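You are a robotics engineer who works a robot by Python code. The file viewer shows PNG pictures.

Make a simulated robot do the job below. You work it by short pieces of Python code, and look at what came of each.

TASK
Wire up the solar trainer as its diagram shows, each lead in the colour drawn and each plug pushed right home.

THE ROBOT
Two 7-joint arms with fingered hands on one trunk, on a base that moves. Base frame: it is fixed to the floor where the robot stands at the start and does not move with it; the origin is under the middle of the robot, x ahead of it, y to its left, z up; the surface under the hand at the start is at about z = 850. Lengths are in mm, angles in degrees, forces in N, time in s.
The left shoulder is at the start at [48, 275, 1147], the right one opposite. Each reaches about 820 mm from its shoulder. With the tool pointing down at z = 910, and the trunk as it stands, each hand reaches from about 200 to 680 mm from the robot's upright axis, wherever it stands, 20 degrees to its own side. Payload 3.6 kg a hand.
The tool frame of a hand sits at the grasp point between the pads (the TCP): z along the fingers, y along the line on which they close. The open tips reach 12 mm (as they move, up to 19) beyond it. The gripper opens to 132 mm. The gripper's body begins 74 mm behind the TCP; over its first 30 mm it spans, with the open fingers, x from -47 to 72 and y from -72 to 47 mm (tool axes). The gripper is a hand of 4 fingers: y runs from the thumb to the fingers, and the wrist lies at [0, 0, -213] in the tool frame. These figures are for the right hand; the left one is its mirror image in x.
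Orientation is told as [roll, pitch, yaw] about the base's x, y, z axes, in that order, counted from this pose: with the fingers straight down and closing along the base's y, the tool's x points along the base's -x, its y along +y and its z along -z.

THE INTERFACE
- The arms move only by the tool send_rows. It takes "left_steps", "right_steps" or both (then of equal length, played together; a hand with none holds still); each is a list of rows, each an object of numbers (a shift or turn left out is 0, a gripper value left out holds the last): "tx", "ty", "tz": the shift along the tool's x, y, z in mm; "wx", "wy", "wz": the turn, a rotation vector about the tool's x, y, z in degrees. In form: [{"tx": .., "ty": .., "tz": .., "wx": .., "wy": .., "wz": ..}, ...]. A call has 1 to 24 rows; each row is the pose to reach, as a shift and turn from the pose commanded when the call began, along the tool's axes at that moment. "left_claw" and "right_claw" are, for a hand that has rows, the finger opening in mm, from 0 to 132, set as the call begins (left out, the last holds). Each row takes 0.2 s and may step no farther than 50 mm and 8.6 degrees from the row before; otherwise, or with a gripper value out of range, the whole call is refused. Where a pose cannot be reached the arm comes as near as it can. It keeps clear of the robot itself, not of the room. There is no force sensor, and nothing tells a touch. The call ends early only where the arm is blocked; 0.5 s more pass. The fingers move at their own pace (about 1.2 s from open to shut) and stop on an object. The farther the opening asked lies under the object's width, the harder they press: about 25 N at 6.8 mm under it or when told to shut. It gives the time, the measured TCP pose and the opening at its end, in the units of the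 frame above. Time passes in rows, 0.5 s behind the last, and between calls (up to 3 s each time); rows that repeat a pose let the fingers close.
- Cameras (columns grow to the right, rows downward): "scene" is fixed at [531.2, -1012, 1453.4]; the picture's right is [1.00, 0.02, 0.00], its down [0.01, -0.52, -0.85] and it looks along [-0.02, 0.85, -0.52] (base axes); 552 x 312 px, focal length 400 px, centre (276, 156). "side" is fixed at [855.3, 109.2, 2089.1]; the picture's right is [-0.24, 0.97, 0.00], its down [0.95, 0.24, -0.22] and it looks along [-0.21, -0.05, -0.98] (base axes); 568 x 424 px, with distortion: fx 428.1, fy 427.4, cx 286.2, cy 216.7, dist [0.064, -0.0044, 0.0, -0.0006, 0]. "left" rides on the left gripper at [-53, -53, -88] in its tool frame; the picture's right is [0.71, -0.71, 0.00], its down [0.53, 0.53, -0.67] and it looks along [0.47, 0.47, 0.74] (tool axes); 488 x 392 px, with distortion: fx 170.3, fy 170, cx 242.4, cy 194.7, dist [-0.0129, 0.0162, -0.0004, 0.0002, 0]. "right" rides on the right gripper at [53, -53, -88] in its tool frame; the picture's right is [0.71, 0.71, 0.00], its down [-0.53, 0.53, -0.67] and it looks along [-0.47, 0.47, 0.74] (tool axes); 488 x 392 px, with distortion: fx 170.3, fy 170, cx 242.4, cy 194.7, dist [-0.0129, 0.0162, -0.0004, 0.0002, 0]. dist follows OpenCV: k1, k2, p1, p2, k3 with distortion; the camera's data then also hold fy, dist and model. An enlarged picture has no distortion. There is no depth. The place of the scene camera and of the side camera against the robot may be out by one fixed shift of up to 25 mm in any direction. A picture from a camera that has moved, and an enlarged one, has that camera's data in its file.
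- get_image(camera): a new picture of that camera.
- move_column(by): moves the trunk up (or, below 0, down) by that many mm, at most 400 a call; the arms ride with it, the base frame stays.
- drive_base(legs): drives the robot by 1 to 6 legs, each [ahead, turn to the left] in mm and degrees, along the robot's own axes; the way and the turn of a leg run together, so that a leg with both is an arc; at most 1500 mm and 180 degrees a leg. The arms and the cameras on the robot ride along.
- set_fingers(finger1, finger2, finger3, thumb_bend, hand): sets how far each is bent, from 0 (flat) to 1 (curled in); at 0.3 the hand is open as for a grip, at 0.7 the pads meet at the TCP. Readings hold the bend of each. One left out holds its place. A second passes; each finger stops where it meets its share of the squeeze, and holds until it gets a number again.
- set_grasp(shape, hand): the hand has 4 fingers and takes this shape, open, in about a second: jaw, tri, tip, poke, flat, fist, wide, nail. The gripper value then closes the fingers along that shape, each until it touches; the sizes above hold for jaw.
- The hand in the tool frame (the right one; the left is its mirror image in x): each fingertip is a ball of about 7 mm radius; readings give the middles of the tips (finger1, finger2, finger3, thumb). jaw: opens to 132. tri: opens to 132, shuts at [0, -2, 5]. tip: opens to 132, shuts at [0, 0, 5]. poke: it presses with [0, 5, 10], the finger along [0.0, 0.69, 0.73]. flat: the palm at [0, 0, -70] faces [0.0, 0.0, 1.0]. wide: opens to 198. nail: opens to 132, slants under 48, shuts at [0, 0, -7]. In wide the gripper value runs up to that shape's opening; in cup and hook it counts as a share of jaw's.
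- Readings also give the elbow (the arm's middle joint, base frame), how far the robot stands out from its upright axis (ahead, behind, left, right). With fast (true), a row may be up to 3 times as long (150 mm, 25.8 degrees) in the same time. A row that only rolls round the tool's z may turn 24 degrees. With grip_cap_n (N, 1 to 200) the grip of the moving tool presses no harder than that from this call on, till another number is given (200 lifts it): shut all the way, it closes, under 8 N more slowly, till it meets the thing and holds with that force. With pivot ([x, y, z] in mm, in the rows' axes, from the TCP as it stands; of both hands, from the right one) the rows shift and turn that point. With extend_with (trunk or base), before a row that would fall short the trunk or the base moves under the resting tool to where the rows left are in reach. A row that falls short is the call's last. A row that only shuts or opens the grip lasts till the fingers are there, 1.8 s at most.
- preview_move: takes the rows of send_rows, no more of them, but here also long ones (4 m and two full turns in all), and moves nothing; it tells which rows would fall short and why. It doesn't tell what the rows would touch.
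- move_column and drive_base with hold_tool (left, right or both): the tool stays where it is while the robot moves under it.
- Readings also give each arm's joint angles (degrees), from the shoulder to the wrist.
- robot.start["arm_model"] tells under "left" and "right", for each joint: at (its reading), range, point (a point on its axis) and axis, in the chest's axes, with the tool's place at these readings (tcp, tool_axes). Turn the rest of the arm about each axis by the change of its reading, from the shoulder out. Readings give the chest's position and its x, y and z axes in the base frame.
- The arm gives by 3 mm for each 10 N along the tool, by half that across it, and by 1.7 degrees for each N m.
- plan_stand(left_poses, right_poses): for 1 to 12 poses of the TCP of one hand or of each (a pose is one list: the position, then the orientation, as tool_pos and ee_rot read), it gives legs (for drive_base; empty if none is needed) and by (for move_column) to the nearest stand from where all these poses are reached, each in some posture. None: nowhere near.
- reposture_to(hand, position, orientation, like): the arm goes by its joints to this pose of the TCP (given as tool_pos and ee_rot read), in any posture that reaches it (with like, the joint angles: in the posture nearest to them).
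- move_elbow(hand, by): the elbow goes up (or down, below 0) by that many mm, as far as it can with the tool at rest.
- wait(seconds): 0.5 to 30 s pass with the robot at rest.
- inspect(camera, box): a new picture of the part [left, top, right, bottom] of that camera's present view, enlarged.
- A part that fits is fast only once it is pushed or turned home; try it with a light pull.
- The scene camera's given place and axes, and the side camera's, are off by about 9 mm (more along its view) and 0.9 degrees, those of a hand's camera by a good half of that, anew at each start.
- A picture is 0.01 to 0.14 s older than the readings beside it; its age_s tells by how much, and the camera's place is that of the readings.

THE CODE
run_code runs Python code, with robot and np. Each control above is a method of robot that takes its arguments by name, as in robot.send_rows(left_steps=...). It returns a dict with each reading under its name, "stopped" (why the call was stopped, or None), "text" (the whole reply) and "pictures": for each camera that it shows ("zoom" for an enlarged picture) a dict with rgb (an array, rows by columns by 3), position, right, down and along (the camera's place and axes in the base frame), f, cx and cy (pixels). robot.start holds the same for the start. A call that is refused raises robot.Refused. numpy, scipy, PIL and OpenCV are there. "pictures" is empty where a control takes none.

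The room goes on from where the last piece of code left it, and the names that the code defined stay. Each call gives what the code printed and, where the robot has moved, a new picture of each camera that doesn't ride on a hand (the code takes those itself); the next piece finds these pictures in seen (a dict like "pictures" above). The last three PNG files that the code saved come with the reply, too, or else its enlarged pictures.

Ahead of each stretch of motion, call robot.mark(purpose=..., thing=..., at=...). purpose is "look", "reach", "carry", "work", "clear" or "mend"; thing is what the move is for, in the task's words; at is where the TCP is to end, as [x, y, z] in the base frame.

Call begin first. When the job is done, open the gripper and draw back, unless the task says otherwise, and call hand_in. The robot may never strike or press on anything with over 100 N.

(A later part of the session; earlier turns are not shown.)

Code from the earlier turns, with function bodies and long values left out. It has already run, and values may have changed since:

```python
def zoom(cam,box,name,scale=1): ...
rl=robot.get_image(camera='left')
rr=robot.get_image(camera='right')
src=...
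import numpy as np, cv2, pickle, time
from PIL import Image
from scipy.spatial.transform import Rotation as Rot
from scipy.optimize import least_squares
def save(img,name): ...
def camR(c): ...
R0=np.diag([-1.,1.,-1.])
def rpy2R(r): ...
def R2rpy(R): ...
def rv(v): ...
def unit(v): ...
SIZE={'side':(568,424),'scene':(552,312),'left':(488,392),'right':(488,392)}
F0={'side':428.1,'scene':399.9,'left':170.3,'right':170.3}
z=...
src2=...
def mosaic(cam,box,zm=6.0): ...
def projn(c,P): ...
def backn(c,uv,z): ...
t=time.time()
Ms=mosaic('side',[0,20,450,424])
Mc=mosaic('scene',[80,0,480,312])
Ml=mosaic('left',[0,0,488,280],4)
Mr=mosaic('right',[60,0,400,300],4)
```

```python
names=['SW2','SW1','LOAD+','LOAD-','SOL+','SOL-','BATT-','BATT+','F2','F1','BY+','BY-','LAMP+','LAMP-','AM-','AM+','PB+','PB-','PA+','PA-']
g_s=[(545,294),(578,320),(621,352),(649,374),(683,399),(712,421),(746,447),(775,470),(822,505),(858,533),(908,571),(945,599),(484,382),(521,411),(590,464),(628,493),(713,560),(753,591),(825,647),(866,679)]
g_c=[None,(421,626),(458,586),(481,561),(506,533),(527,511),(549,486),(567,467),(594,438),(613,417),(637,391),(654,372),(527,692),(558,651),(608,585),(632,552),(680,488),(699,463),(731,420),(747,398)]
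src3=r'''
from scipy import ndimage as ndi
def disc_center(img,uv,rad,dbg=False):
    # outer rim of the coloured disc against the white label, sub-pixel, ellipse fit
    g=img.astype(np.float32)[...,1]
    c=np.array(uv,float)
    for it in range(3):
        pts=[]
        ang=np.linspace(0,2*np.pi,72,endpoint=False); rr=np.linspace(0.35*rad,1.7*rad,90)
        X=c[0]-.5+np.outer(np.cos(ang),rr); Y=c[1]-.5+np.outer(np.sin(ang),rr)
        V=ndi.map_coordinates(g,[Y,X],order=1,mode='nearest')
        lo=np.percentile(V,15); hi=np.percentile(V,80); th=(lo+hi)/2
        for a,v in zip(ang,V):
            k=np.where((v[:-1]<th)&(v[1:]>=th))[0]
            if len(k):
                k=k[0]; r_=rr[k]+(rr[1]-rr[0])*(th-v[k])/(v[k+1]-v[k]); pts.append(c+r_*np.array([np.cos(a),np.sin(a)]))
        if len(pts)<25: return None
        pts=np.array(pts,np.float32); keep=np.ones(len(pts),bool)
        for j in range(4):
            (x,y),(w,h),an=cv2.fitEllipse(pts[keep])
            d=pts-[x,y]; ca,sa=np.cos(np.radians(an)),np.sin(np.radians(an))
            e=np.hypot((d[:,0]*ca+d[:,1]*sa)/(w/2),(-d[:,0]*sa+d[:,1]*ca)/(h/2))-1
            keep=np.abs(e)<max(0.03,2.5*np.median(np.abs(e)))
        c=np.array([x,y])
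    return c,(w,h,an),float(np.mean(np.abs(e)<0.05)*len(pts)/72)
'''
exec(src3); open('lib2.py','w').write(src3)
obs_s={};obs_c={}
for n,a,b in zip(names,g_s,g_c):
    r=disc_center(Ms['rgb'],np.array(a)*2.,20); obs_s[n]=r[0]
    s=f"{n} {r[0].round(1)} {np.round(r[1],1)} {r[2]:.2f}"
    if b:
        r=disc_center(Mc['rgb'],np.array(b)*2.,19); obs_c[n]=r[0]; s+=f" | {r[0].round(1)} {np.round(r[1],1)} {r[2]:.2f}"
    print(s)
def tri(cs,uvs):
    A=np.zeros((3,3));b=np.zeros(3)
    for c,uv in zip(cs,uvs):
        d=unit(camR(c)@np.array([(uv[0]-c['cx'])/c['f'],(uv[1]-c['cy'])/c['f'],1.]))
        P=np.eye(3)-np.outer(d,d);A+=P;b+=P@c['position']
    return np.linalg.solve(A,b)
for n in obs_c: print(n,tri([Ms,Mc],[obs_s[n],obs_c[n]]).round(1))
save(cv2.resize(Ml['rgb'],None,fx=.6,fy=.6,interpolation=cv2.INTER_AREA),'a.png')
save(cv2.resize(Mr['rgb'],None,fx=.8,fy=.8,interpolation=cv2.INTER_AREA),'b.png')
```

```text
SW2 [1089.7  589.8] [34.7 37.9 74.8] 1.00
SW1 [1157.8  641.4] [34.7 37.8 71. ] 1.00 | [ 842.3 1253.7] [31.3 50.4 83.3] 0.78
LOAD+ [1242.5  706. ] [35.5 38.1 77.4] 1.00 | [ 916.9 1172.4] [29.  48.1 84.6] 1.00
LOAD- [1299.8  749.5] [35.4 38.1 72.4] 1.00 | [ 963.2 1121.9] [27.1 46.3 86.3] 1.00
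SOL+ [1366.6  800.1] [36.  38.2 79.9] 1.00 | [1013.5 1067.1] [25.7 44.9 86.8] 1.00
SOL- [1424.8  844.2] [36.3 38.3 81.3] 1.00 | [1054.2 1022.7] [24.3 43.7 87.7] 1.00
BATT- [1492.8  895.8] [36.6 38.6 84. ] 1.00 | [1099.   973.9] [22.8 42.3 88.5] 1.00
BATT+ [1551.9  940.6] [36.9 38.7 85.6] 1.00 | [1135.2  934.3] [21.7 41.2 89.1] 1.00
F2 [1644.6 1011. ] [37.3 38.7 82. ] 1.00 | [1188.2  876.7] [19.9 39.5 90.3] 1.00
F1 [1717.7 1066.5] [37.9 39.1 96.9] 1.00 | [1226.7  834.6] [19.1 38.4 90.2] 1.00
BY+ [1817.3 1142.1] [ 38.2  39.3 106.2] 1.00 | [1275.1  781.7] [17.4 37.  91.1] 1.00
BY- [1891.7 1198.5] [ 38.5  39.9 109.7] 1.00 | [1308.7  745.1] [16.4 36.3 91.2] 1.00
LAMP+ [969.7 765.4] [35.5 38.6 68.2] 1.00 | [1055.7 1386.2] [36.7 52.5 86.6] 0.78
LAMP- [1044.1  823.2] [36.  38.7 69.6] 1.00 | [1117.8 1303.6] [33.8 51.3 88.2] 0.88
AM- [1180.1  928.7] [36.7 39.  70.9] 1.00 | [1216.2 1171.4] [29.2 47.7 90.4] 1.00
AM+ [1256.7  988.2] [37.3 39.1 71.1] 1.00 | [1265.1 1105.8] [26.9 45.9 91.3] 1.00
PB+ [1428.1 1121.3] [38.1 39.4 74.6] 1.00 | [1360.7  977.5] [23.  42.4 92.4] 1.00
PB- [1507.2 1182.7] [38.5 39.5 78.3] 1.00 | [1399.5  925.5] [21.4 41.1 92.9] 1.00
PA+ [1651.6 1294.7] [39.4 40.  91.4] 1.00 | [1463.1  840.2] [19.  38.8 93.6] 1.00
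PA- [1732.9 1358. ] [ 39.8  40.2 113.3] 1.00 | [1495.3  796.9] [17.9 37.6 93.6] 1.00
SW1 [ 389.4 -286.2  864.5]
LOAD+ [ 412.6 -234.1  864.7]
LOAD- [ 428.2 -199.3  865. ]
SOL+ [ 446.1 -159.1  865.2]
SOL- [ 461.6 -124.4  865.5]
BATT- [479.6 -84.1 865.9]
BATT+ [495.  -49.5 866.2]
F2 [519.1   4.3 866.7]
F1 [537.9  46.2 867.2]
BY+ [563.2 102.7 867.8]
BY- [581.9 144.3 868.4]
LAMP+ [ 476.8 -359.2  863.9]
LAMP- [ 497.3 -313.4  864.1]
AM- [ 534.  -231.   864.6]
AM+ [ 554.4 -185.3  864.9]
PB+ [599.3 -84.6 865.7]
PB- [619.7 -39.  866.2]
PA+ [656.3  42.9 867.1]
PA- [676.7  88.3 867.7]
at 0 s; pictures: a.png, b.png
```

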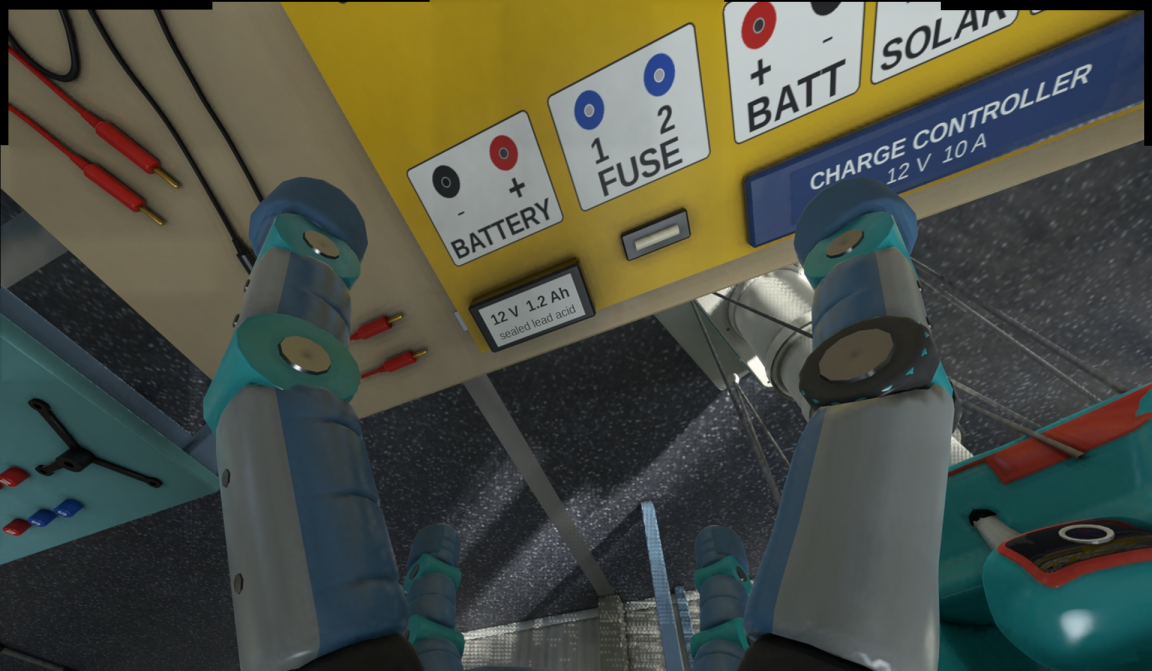

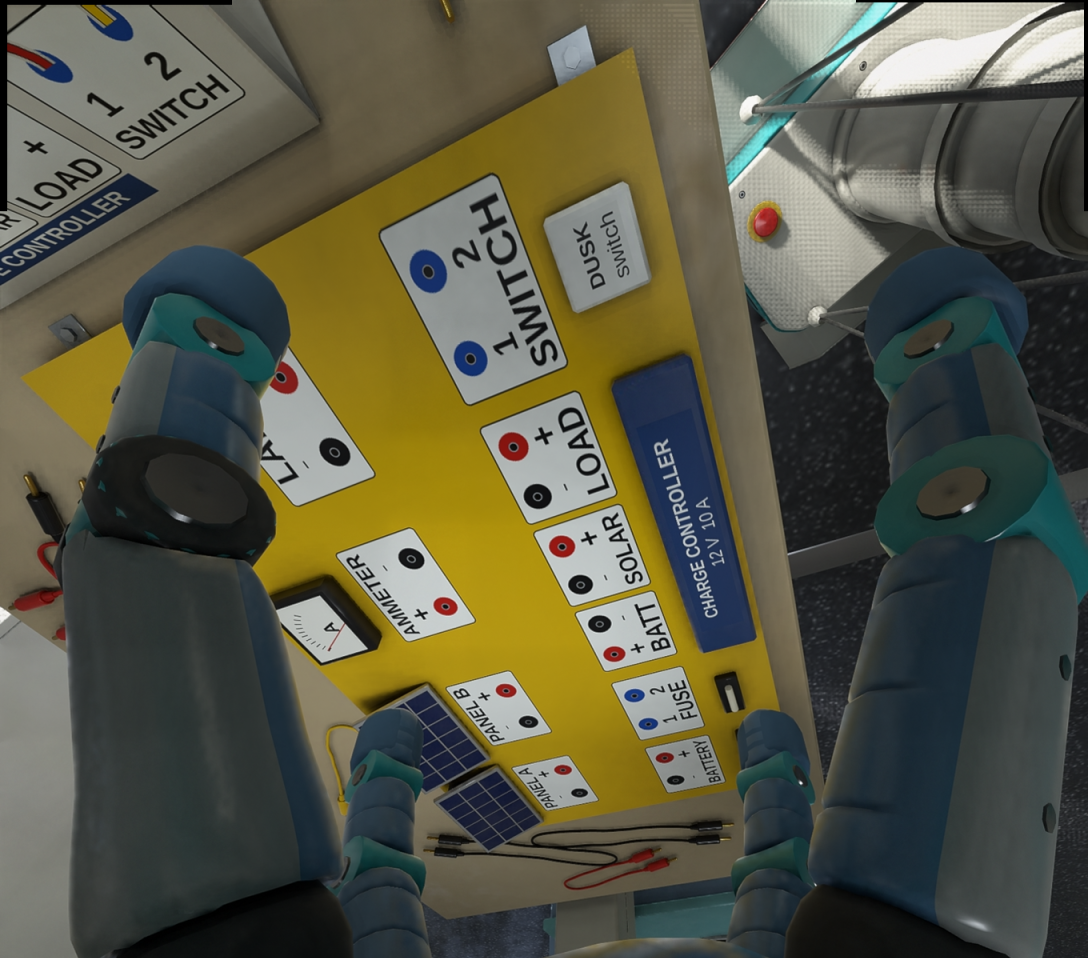

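```python
g_l={'BY-':(446,182,22),'BY+':(504,153,25),'F1':(589,110,27),'F2':(659,75,30),'BATT+':(759,25,32)}
g_r={'SW2':(428,271,25),'SW1':(470,358,22),'LOAD+':(513,446,19),'LOAD-':(538,495,17),'SOL+':(562,547,16),'SOL-':(580,584,14),'BATT-':(599,624,13),'BATT+':(614,654,12),'F2':(634,695,11),'F1':(648,724,10),'BY+':(664,757,9),'BY-':(675,780,8),'LAMP-':(334,452,18),'AM-':(411,559,14),'AM+':(445,606,13),'PB+':(506,690,11),'PB-':(528,722,10),'PA+':(563,770,8),'PA-':(580,793,8)}
obs_l={};obs_r={}
for n,(x,y,r_) in g_l.items():
    r=disc_center(Ml['rgb'],np.array([x,y])/.6,r_); print(n,r); obs_l[n]=r[0]
for n,(x,y,r_) in g_r.items():
    r=disc_center(Mr['rgb'],np.array([x,y])/.8,r_); print(n,r and (r[0].round(1),r[2])); 
    if r and r[2]>.7: obs_r[n]=r[0]
def crop(M,box,s,name=None,pts=(),grid=0):
    l,t,r_,b=[int(v) for v in box]
    im=cv2.resize(M['rgb'][t:b,l:r_],None,fx=s,fy=s,interpolation=cv2.INTER_CUBIC)
    for p in pts:
        cv2.drawMarker(im,(int((p[0]-l)*s),int((p[1]-t)*s)),(0,255,0),cv2.MARKER_CROSS,10,1)
    if name: save(im,name)
    return im
st=robot.start
tips={h:np.array(st[h+'_tool_pos'])+np.array(st[h+'_fingertips'])@rpy2R(st[h+'_ee_rot']).T for h in ('left','right')}
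crop(Mc,(940,0,1360,390),3,'a.png',projn(Mc,tips['left']))
crop(Mc,(350,230,900,800),2,'b.png',projn(Mc,tips['right']))
print(projn(Mc,tips['left']),projn(Mc,tips['right']),projn(Ms,tips['left']),projn(Ms,tips['right']))
a=crop(Ms,(930,90,1380,500),2,None,projn(Ms,tips['right']));b=crop(Ms,(1640,640,2110,1050),2,None,projn(Ms,tips['left']))
save(np.hstack([a,b]),'c.png')
```

```text
BY- (array([743.70245361, 302.8772583 ]), (43.29825210571289, 56.64369583129883, 155.10308837890625), 0.9583333333333334)
BY+ (array([839.57067871, 254.82678223]), (46.38570785522461, 59.36648941040039, 166.66598510742188), 0.9861111111111112)
F1 (array([982.05047607, 183.42503357]), (49.59208297729492, 65.9022445678711, 2.930467128753662), 1.0)
F2 (array([1098.79174805,  124.79812622]), (50.96063995361328, 72.38677215576172, 11.307430267333984), 1.0)
BATT+ (array([1264.77490234,   41.51632309]), (52.94098663330078, 84.00453186035156, 20.459980010986328), 0.8055555555555556)
SW2 (array([535.4, 339.2]), 0.9861111111111112)
SW1 (array([588.3, 448.2]), 1.0)
LOAD+ (array([642. , 558.4]), 1.0)
LOAD- (array([672.2, 620.6]), 1.0)
SOL+ (array([702.7, 683.2]), 1.0)
SOL- (array([725.8, 730.8]), 1.0)
BATT- (array([749.6, 780. ]), 1.0)
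BATT+ (array([768. , 817.7]), 1.0)
F2 (array([793.2, 869.5]), 1.0)
F1 (array([810.4, 905. ]), 1.0)
BY+ (array([831. , 947.3]), 1.0)
BY- (array([844.6, 975.2]), 1.0)
LAMP- (array([418.6, 565.1]), 1.0)
AM- (array([514.3, 698.4]), 1.0)
AM+ (array([557., 758.]), 1.0)
PB+ (array([632.6, 863.3]), 1.0)
PB- (array([660.7, 902.4]), 1.0)
PA+ (array([703.8, 962.4]), 1.0)
PA- (array([724.5, 991.2]), 1.0)
[[1332.69121877  328.95785306]
 [1181.85741396  283.58794925]
 [1023.88222526  326.45767897]
 [1174.27519358  376.48505446]] [[471.60265946 661.43888858]
 [714.47723738 581.30073144]
 [882.53978195 663.4211616 ]
 [634.18056861 755.42784524]] [[1852.54634714 1058.30367481]
 [2074.94133321  932.04700627]
 [1939.23153757  721.96656466]
 [1722.42425899  844.90038889]] [[1225.10808331  187.32787935]
 [1341.24641795  372.46015434]
 [1129.97809806  486.2994409 ]
 [1012.90277973  296.78381443]]
at 0 s; pictures: a.png, b.png, c.png
```

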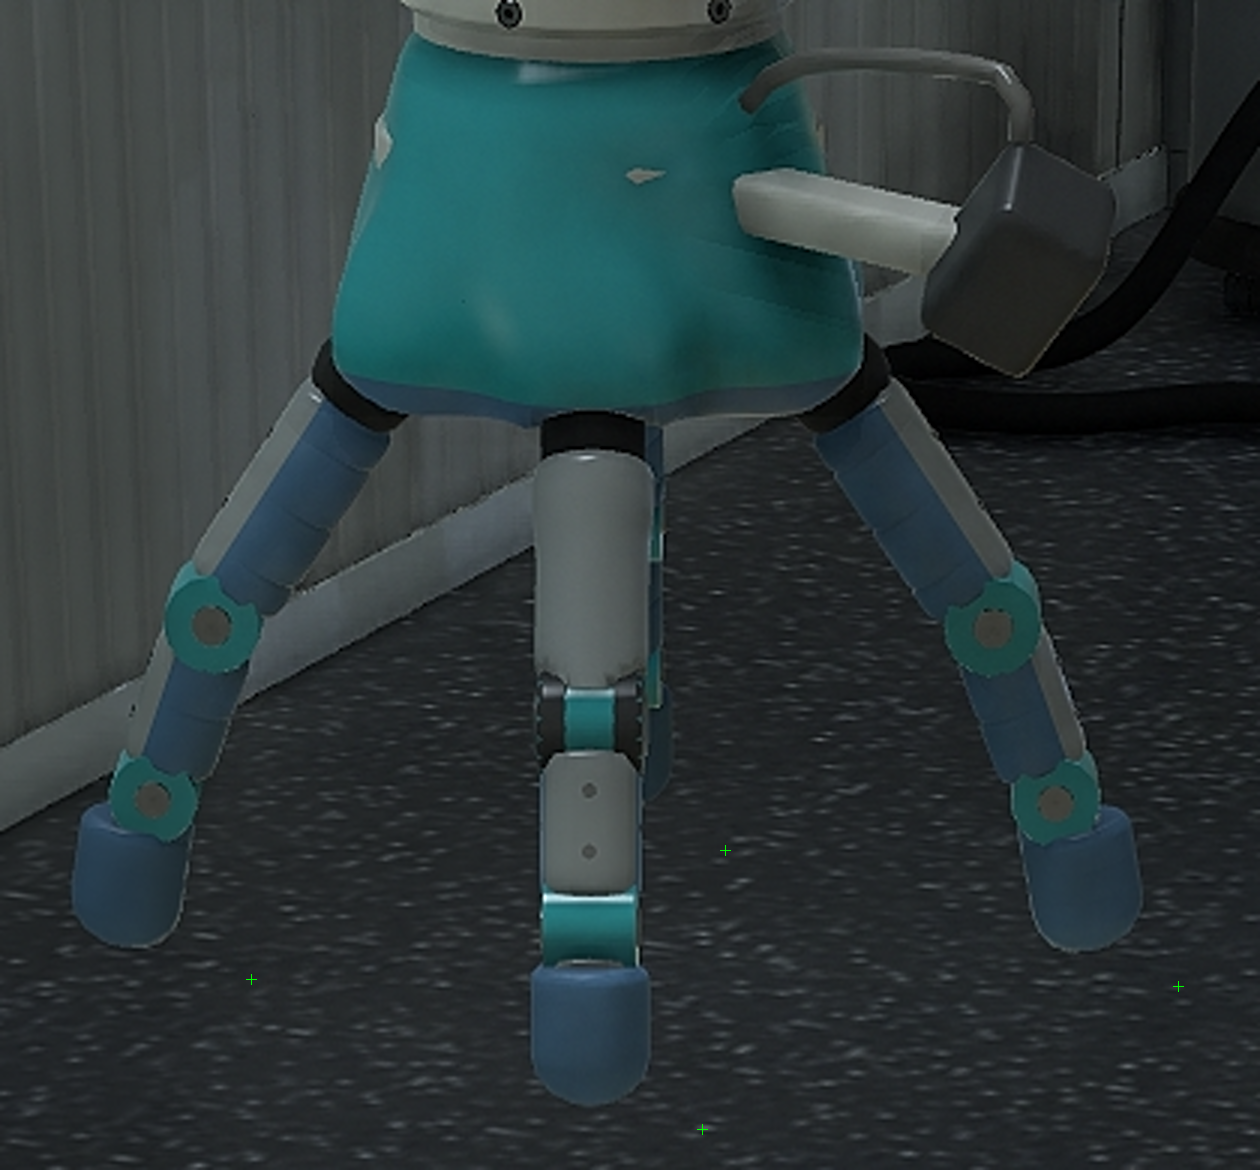

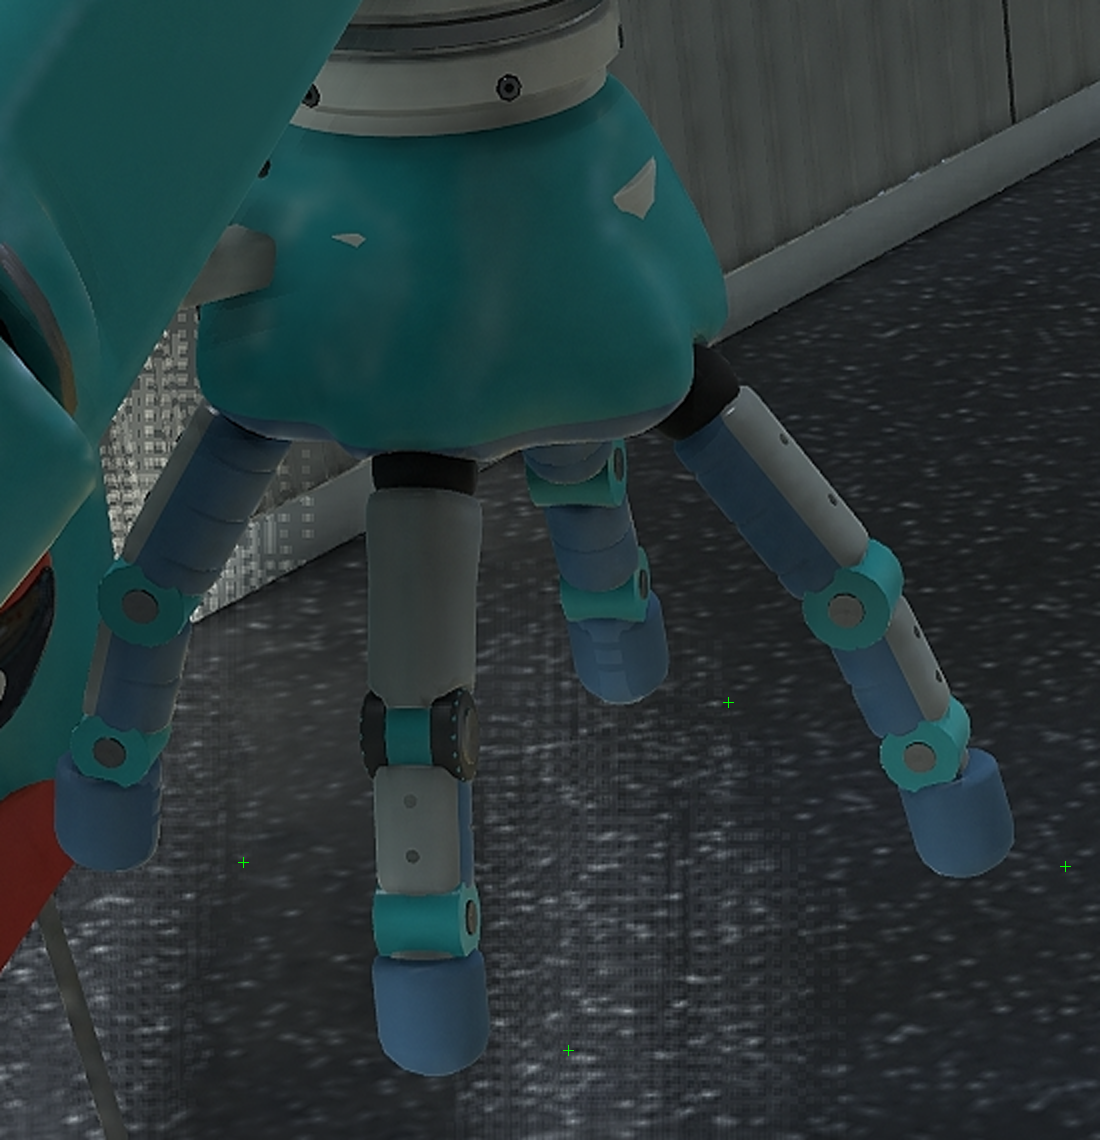

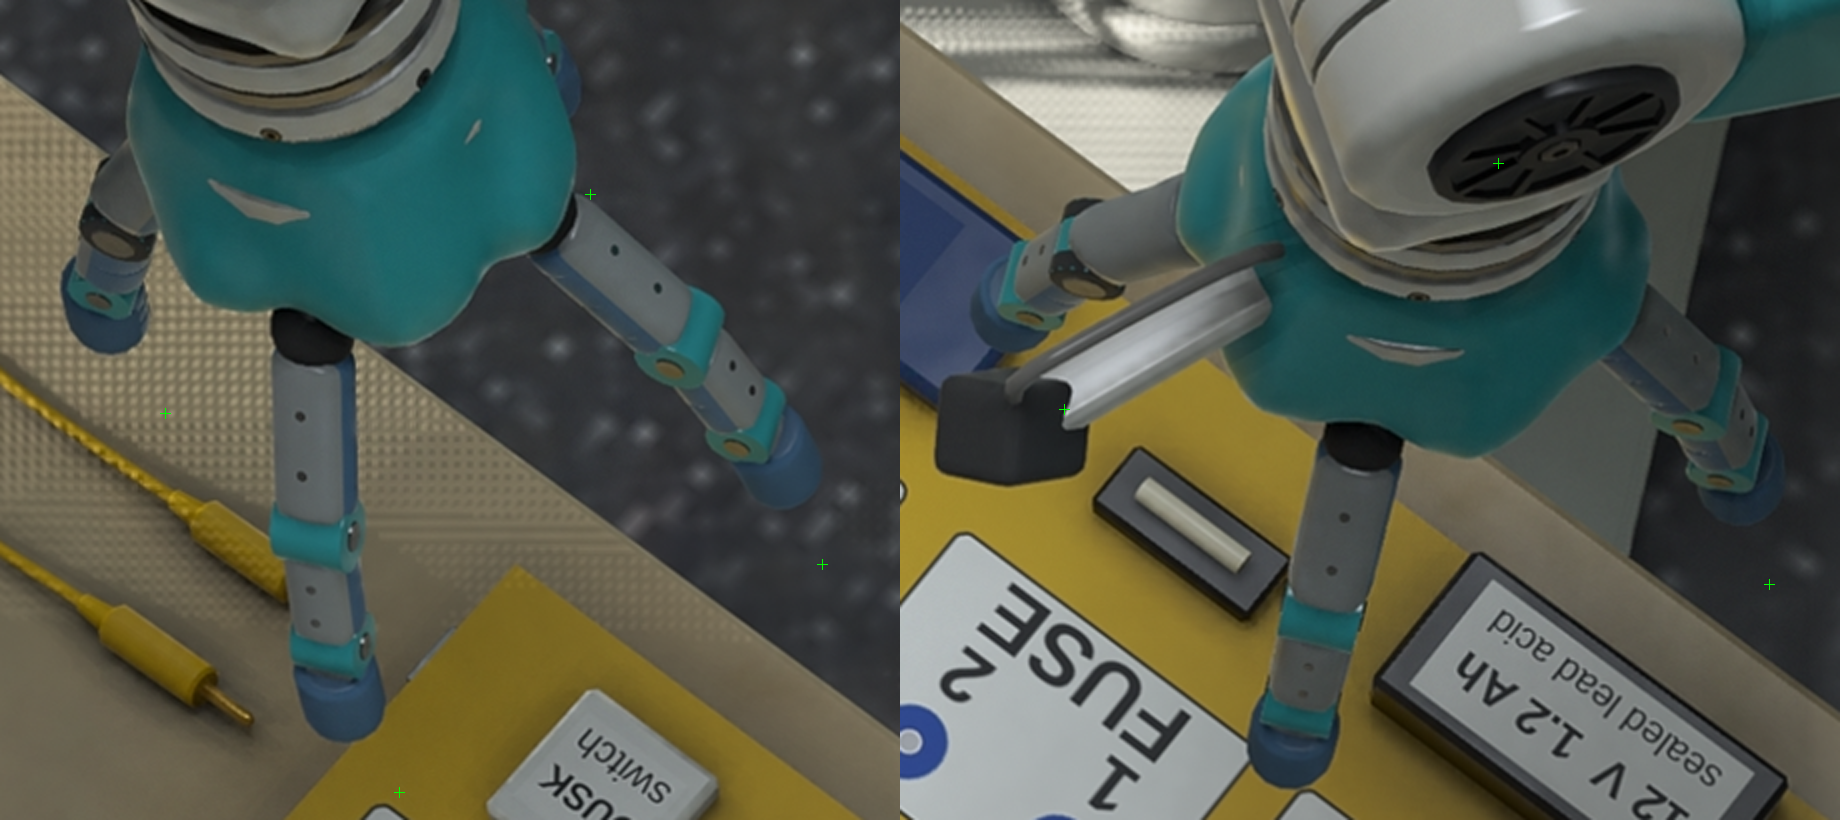

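```python
# hub observations: (cam, hand, finger dir (tool), side dir (tool), joint idx, uv)
X=np.array([1.,0,0]);Y=np.array([0,1.,0]);Z=np.array([0,0,1.])
def c_(o,s,p): return np.array(o)+np.array(p)/s
H=[]
for f,sd,j,p in [(X,-Y,0,(211,626)),(X,-Y,1,(152,799)),(-X,-Y,0,(992,628)),(-X,-Y,1,(1055,803))]: H.append(('scene','left',f,sd,j,c_((940,0),3,p)))
for f,sd,j,p in [(X,-Y,0,(139,607)),(X,-Y,1,(109,751)),(-X,-Y,0,(845,609)),(-X,-Y,1,(919,757)),(Y,-X,0,(619,463)),(Y,-X,1,(643,582)),(-Y,-X,1,(471,917))]: H.append(('scene','right',f,sd,j,c_((350,230),2,p)))
for f,sd,j,p in [(Y,-X,0,(670,370)),(Y,-X,1,(733,448)),(-Y,-X,1,(98,300)),(-X,Y,0,(353,537)),(-X,Y,1,(366,645)),(X,Y,1,(551,62))]: H.append(('side','right',f,sd,j,c_((930,90),2,p)))
for f,sd,j,p in [(Y,-X,0,(786,427)),(Y,-X,1,(819,482)),(-Y,-X,1,(129,318))]: H.append(('side','left',f,sd,j,c_((1640,640),2,p)))
for f,sd,j,p in [(-X,-Y,0,(305,354)),(-X,-Y,1,(320,244)),(-Y,-X,1,(845,243)),(Y,-X,1,(414,573)),(X,-Y,1,(741,572))]: H.append(('left','left',f,sd,j,c_((0,0),.6,p)))
for f,sd,j,p in [(X,-Y,0,(953,492)),(X,-Y,1,(929,337)),(-Y,X,1,(218,334)),(-X,-Y,1,(357,773)),(Y,X,1,(802,775))]: H.append(('right','right',f,sd,j,c_((0,0),.8,p)))
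MM={'side':Ms,'scene':Mc,'left':Ml,'right':Mr}; OB={'side':obs_s,'scene':obs_c,'left':obs_l,'right':obs_r}
TP={h:(np.array(st[h+'_tool_pos']),rpy2R(st[h+'_ee_rot'])) for h in ('left','right')}
def corr(c,d):
    o=dict(c); R=camR(c); o['position']=c['position']+R@d[:3]; R2=R@rv(d[3:6]); o['right'],o['down'],o['along']=R2.T; return o
S0=np.array([backn(Ms,obs_s[n],866)[:2] for n in names])
def unpack(x):
    cams={k:corr(MM[k],x[6*i:6*i+6]) for i,k in enumerate(MM)}
    return cams,x[24],x[25:31].reshape(2,3),x[31:].reshape(20,2)
def res(x):
    cams,zb,hub,S=unpack(x); r=[]
    for k in MM:
        for n,uv in OB[k].items():
            r+=list((projn(cams[k],[*S[names.index(n)],zb])-uv)/0.4)
    for k,h,f,sd,j,uv in H:
        P=TP[h][0]+TP[h][1]@(f*hub[j,0]+sd*hub[j,1]+Z*hub[j,2])
        r+=list((projn(cams[k],P)-uv)/(1.0 if k in('side','scene') else 2.5))
    r+=list(x[0:3]/20)+list(x[3:6]/1)+list(x[6:9]/20)+list(x[9:12]/1)+list(x[12:15]/3)+list(x[15:18]/.5)+list(x[18:21]/3)+list(x[21:24]/.5)
    # finger ends in the scene picture (left hand) at z=12
    for f,p in ((X,(133,946)),(-X,(1088,950))):
        P=TP['left'][0]+TP['left'][1]@(f*73+Z*5); uv=projn(cams['scene'],P); d=np.linalg.norm(P-cams['scene']['position'])
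        r.append((uv[1]+7*Mc['f']/d-p[1]/3)/2)
    return np.array(r)
x0=np.r_[np.zeros(24),866,60,8,-38,70,7,-12,S0.ravel()]
s=least_squares(res,x0,loss='soft_l1'); cams,zb,hub,S=unpack(s.x)
np.set_printoptions(precision=2,suppress=True,linewidth=160)
print(s.x[:24].reshape(4,6),zb,hub,np.sqrt(np.mean(s.fun**2)))
print(s.fun[-26-2*len(H):])
J=s.jac;C=np.linalg.inv(J.T@J);print(np.sqrt(np.diag(C))[:33])
for n,p in zip(names,S): print(n,p)
d=S[11]-S[0];print(np.degrees(np.arctan2(d[1],d[0])))
```

```text
[[ 4.27 12.78  5.15 -0.34  0.23  0.17]
 [19.15 -3.93 15.95 -0.58 -0.17  0.15]
 [ 0.58  2.47  1.37 -0.08 -0.4  -0.26]
 [ 2.36  0.88  2.4   0.28 -0.25 -0.21]] 849.9570713575177 [[ 59.11   7.72 -39.36]
 [ 69.23   7.08 -12.57]] 0.4798017307805696
[ 0.2   1.38  0.39  1.9  -0.14  1.15 -0.15  1.21 -0.13 -0.97 -0.95  0.14  0.5  -0.14  0.76 -0.54 -0.11 -0.24  0.16  0.09  0.37 -0.89 -0.57 -1.49  1.85 -1.07
 -0.15  0.05 -0.05 -0.75 -1.03  0.34 -0.17  0.36  0.17  0.38 -0.13 -0.04  1.02  0.45 -0.01 -0.01  0.79 -0.76 -0.82  0.28  0.05 -1.17  0.76  1.06 -0.09 -0.48
  0.42 -0.77 -0.04  1.35  0.14  1.61 -0.31  0.98  0.21  0.64  0.26 -0.34  0.23  0.17  0.96 -0.2   0.8  -0.58 -0.17  0.15  0.19  0.82  0.46 -0.17 -0.8  -0.51
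  0.79  0.29  0.8   0.56 -0.51 -0.42  0.17 -0.09]
[1.58 1.23 1.27 0.06 0.08 0.04 0.94 0.86 1.11 0.04 0.05 0.04 0.28 0.51 0.58 0.08 0.08 0.07 0.19 0.5  0.55 0.04 0.05 0.06 0.76 0.15 0.23 0.71 0.16 0.15 0.7
 0.29 0.33]
SW2 [ 384.94 -314.86]
SW1 [ 403.81 -272.76]
LOAD+ [ 427.1  -220.81]
LOAD- [ 442.69 -186.04]
SOL+ [ 460.67 -145.9 ]
SOL- [ 476.18 -111.27]
BATT- [494.22 -71.01]
BATT+ [509.73 -36.33]
F2 [533.85  17.5 ]
F1 [552.66  59.48]
BY+ [578.01 116.03]
BY- [596.75 157.88]
LAMP+ [ 491.49 -346.12]
LAMP- [ 512.06 -300.5 ]
AM- [ 548.84 -218.33]
AM+ [ 569.28 -172.69]
PB+ [614.27 -72.2 ]
PB- [634.7  -26.56]
PA+ [671.45  55.56]
PA- [691.91 101.17]
65.86546397725093
at 0 s; pictures: none, as the robot has not moved
```

```python
CS,CC=cams['side'],cams['scene']; DC={k:s.x[6*i:6*i+6].copy() for i,k in enumerate(MM)}
SOCK={n:np.r_[p,zb] for n,p in zip(names,S)}
ang=np.radians(65.865); U=np.array([np.cos(ang),np.sin(ang),0]); V=np.array([np.sin(ang),-np.cos(ang),0])
def bf(p): p=np.asarray(p); return np.stack([p@V,p@U,p[...,2]],-1)   # board-aligned frame: (away, left, up)
for n in names: print(n,bf(SOCK[n]))
pairs={'board corner far-left':((819,833),(897,404)),'tbl near-left':((1312,688),(641,266)),'pinR_a':((508,700),(912,624)),'pinR_b':((489,733),(958,632)),
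'pinR c':((570,833),(1013,556)),'pinR d':((533,875),(1074,572)),'pinR e':((296,719),(1075,816)),'pinR f':((326,744),(1081,776)),'pinK':((366,546),(798,802)),
'panelB top r':((593,637),(814,531)),'panelB top l':((694,717),(850,447)),'panelB low r':((640,586),(732,522)),'panelA top l':((810,809),(884,382)),
'diag top near':((273,52),(136,586)),'lamp top':((433,463),(664,668)),'amm corner':((553,593),(778,569)),'batt corner':((1019,548),(598,332)),'ctrl corner':((655,291),(374,570))}
for k,(a,b) in pairs.items():
    P=tri([CS,CC],[np.array(a)*2.,np.array(b)*2.]); print(k,P,bf(P),projn(CS,P)/2-a,projn(CC,P)/2-b)
crop(Ms,(860,1320,1060,1500),5,'a.png'); crop(Mc,(1960,1460,2200,1660),5,'b.png'); crop(Ml,(100,150,350,420),4,'c.png')
```

```text
SW2 [ 480.03 -129.94  849.96]
SW1 [480.04 -83.8  849.96]
LOAD+ [480.05 -26.87 849.96]
LOAD- [480.07  11.23 849.96]
SOL+ [480.05  55.21 849.96]
SOL- [480.05  93.16 849.96]
BATT- [480.05 137.28 849.96]
BATT+ [480.02 175.27 849.96]
F2 [480.03 234.26 849.96]
F1 [480.03 280.26 849.96]
BY+ [480.04 342.23 849.96]
BY- [480.03 388.08 849.96]
LAMP+ [ 590.05 -114.9   849.96]
LAMP- [590.17 -64.86 849.96]
AM- [590.14  25.17 849.96]
AM+ [590.13  75.18 849.96]
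PB+ [590.09 185.28 849.96]
PB- [590.08 235.28 849.96]
PA+ [590.04 325.25 849.96]
PA- [590.05 375.24 849.96]
board corner far-left [844.54  92.52 849.12] [732.89 429.75 849.12] [-0.  0.] [-0. -0.]
tbl near-left [589.63 530.94 818.61] [320.99 725.62 818.61] [ 0.03 -0.07] [0.05 0.02]
pinR_a [ 794.18 -234.95  826.87] [820.83 110.32 826.87] [-0.34  0.51] [-0.75 -0.13]
pinR_b [ 829.36 -243.58  826.12] [856.46 116.83 826.12] [-0.27  0.38] [-0.57 -0.09]
pinR c [ 902.14 -139.76  826.31] [880.43 241.33 826.31] [-0.26  0.37] [-0.5  -0.06]
pinR d [ 948.02 -162.62  826.51] [931.64 239.23 826.51] [-0.07  0.09] [-0.13 -0.01]
pinR e [ 862.07 -431.42  824.04] [963.11 -41.21 824.04] [-0.56  0.64] [-1.26 -0.21]
pinR f [ 878.05 -395.15  823.84] [962.86  -1.58 823.84] [-0.48  0.56] [-1.06 -0.16]
pinK [ 679.12 -420.74  822.38] [ 791.79 -106.27  822.38] [-0.17  0.28] [-0.48 -0.11]
panelB top r [ 720.15 -162.72  867.55] [723.73 145.97 867.55] [-0.95  1.7 ] [-2.19 -0.43]
panelB top l [769.96 -46.44 880.3 ] [721.64 272.44 880.3 ] [-0.  0.] [-0. -0.]
panelB low r [ 656.73 -134.52  856.06] [654.33 145.77 856.06] [ 0.33 -0.66] [0.81 0.19]
panelA top l [825.43  79.93 881.1 ] [720.59 410.45 881.1 ] [ 0.33 -0.6 ] [0.63 0.09]
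diag top near [ 315.82 -527.48 1084.91] [ 503.89 -352.23 1084.91] [ 0.01 -0.32] [0.52 0.2 ]
lamp top [ 590.85 -357.17  884.27] [685.24 -84.36 884.27] [ 1.03 -2.15] [3.22 0.82]
amm corner [ 686.07 -212.72  864.31] [713.07  86.4  864.31] [-0.11  0.2 ] [-0.27 -0.06]
batt corner [534.95 214.77 870.68] [400.37 414.73 870.68] [-0.09  0.23] [-0.2  -0.06]
ctrl corner [ 355.36 -204.88  853.87] [408.07 -41.67 853.87] [-0.1   0.39] [-0.47 -0.17]
at 0 s; pictures: a.png, b.png, c.png
```

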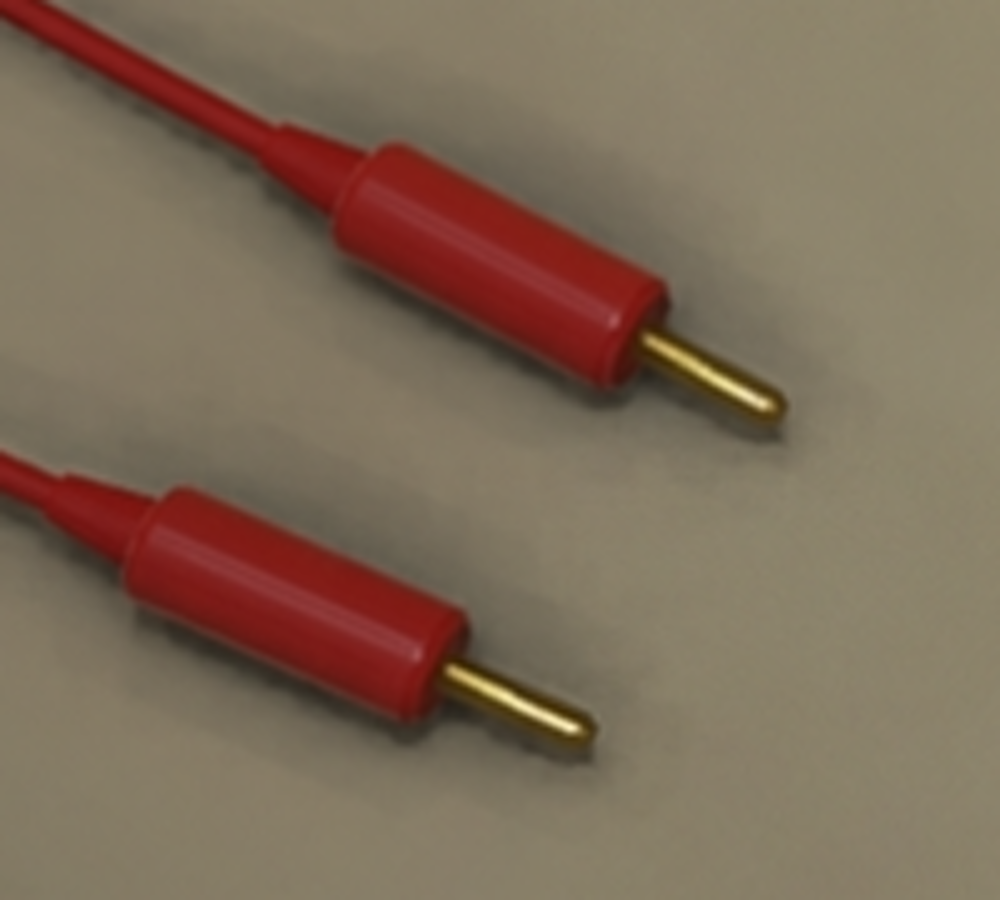

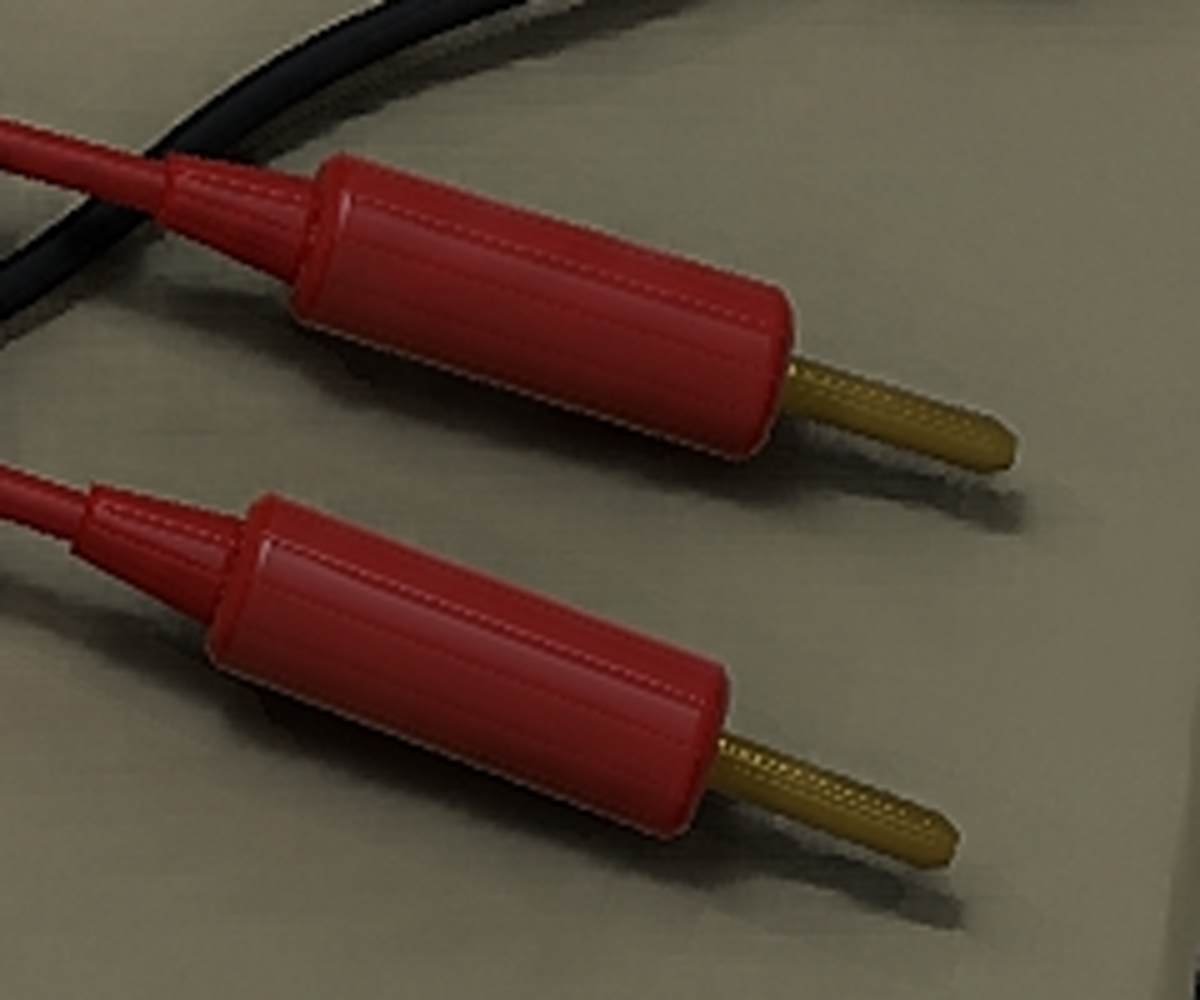

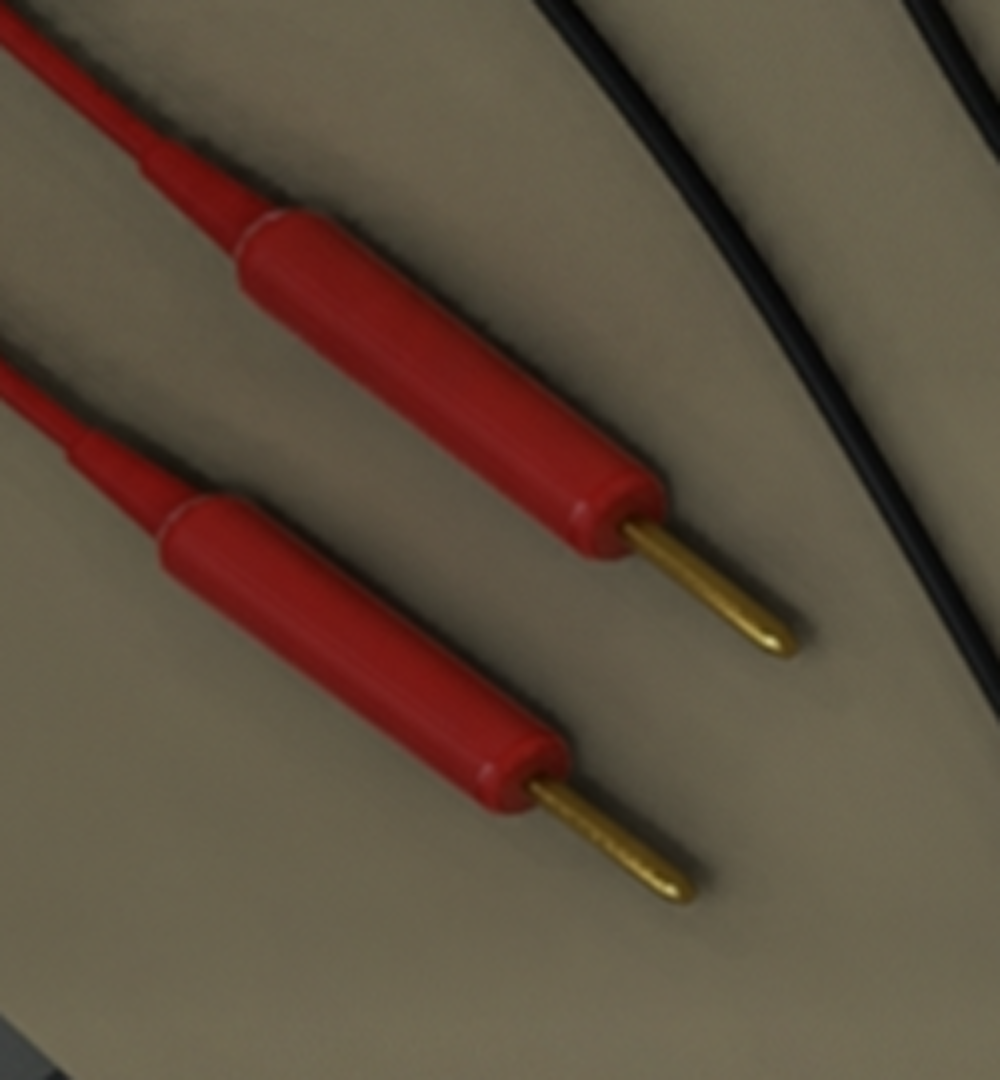

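```python
def fb(v,u,z): return V*v+U*u+np.array([0,0,z])
def ortho(C,z,vr=(300,1020),ur=(-480,760),res=1.0,grid=100):
    us=np.arange(ur[1],ur[0],-res); vs=np.arange(vr[1],vr[0],-res)
    P=vs[:,None,None]*V+us[None,:,None]*U+np.array([0,0,z])
    uv=projn(C,P).astype(np.float32)-.5
    im=cv2.remap(C['rgb'],uv[...,0],uv[...,1],cv2.INTER_CUBIC)
    if grid:
        for u in range(int(np.ceil(ur[0]/grid))*grid,int(ur[1]),grid):
            x=int((ur[1]-u)/res); cv2.line(im,(x,0),(x,8),(0,255,255),1); cv2.putText(im,str(u),(x-14,20),0,.4,(0,255,255),1)
            for v in range(int(np.ceil(vr[0]/grid))*grid,int(vr[1]),grid):
                cv2.drawMarker(im,(x,int((vr[1]-v)/res)),(0,255,255),cv2.MARKER_CROSS,5,1)
        for v in range(int(np.ceil(vr[0]/grid))*grid,int(vr[1]),grid):
            cv2.putText(im,str(v),(2,int((vr[1]-v)/res)+4),0,.4,(0,255,255),1)
    return im
save(ortho(CS,826),'a.png')
def toolR(heading,tilt,hand):
    # heading: horizontal unit vector the pin points to; tilt from vertical; pin on finger1's side
    d=unit(heading); t=np.radians(tilt); z=d*np.sin(t)-Z*np.cos(t); f1=d*np.cos(t)+Z*np.sin(t)
    x=f1 if hand=='right' else -f1
    return np.stack([x,np.cross(z,x),z],1)
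for h,v,u,hd,t in [('right',950,0,V,35),('left',950,0,V,35),('right',920,215,U,30),('right',810,-90,-U-V,25),('left',810,-90,-U-V,25),('left',520,540,-V,25)]:
    pose=list(fb(v,u,830))+list(R2rpy(toolR(hd,t,h)))
    r=robot.plan_stand(**{h+'_poses':[[float(a) for a in pose]]}); print(h,v,u,r['text'])
a=robot.get_image(camera='scene')['pictures']['scene']['rgb']; save(cv2.resize(a,None,fx=2,fy=2,interpolation=cv2.INTER_CUBIC),'b.png')
```

```text
right 950 0 legs: [[0.0, 14.0], [309.2, 0.0], [0.0, -14.0]]
by: 0.0
left 950 0 legs: [[0.0, -45.0], [212.1, 0.0], [0.0, -15.0]]
by: 0.0
right 920 215 legs: [[0.0, 14.0], [309.2, 0.0], [0.0, 1.0]]
by: 0.0
right 810 -90 legs: [[225.0, 0.0], [0.0, 15.0]]
by: 0.0
left 810 -90 legs: [[0.0, -26.6], [167.7, 0.0], [0.0, -63.4]]
by: 0.0
left 520 540 legs: [[0.0, 14.0], [309.2, 0.0], [0.0, -14.0]]
by: 0.0
at 0 s; pictures: scene, side, a.png, b.png
```

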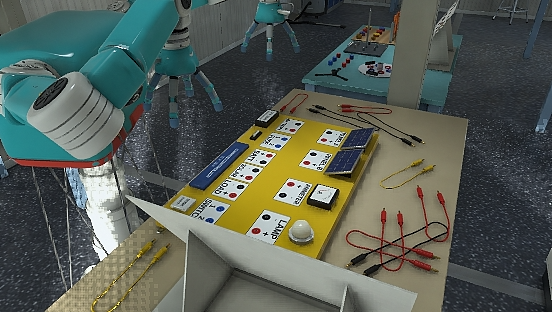

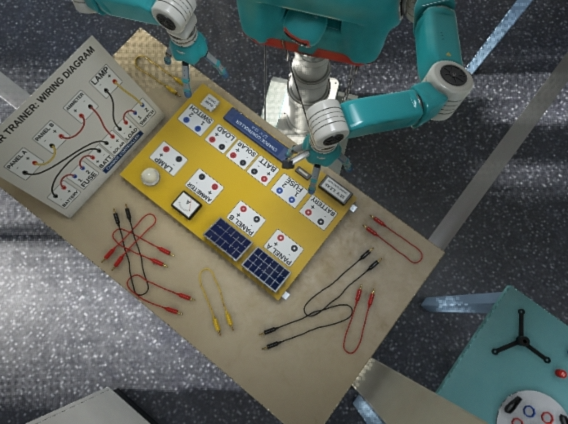

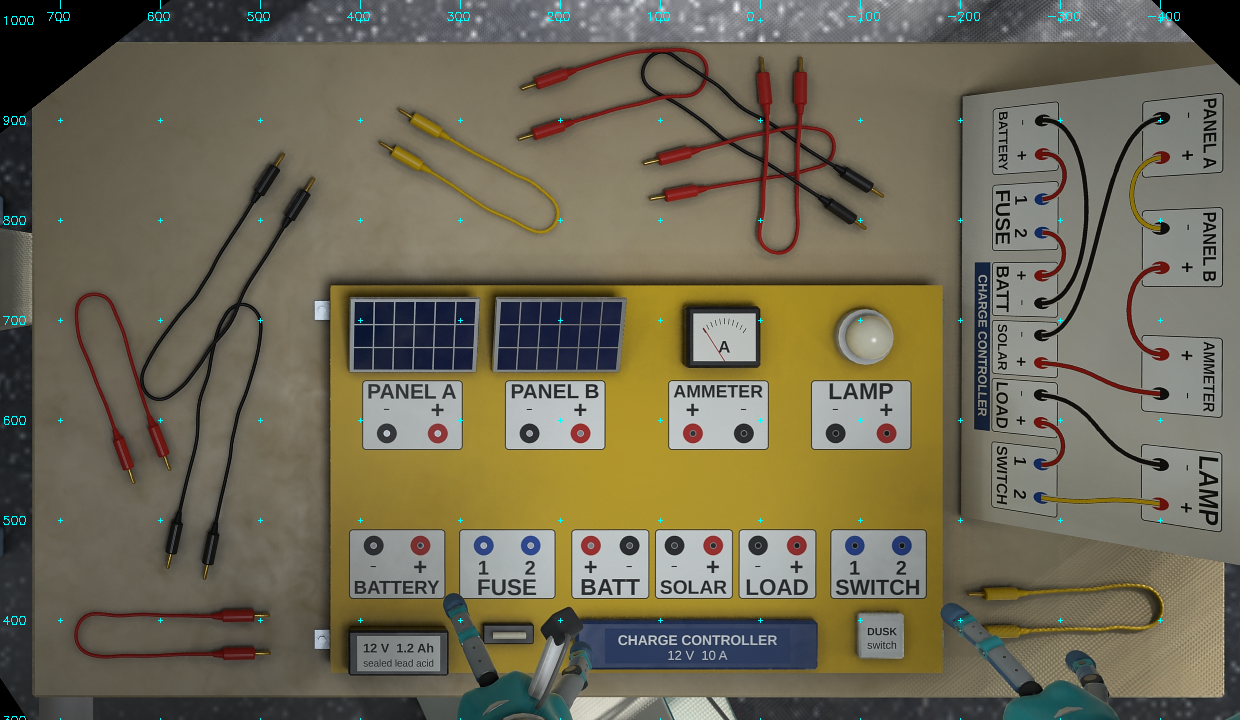

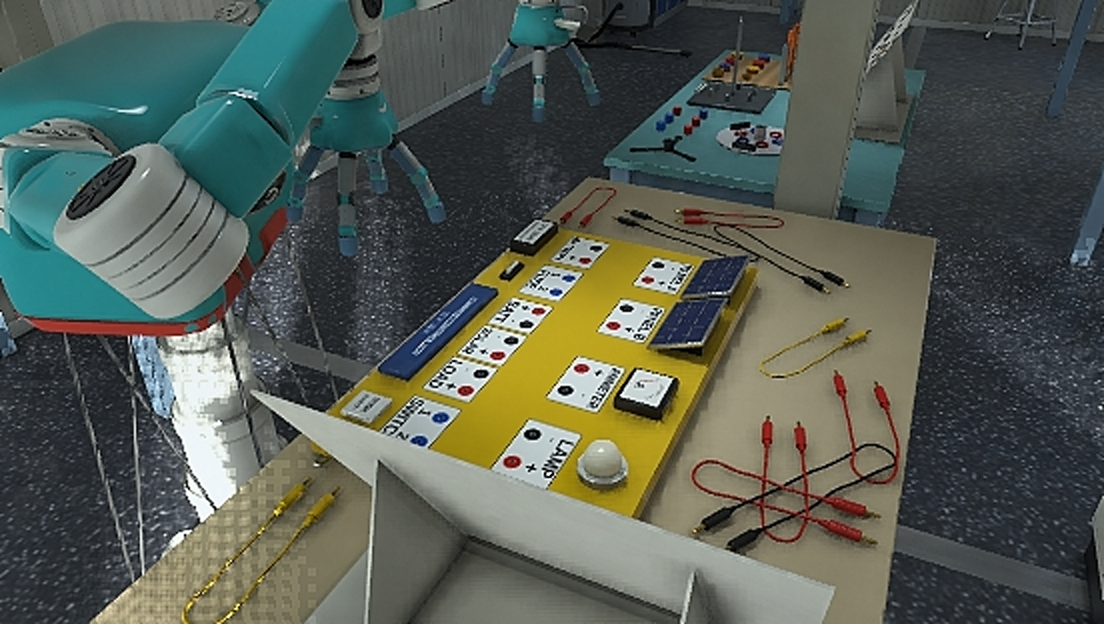

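```python
def mos(cam,box,zm): 
    m=mosaic(cam,box,zm); return corr(m,DC[cam])
A=mos('side',[220,0,420,170],2.8); B=mos('scene',[0,20,200,300],2.8)
save(cv2.resize(A['rgb'],None,fx=2,fy=2,interpolation=cv2.INTER_CUBIC),'a.png'); save(cv2.resize(B['rgb'],None,fx=1.5,fy=1.5,interpolation=cv2.INTER_CUBIC),'b.png')
Cq=mos('right',[200,0,488,260],2.8); save(cv2.resize(Cq['rgb'],None,fx=1.3,fy=1.3,interpolation=cv2.INTER_CUBIC),'c.png')
```

```text
at 0 s; pictures: a.png, b.png, c.png
```

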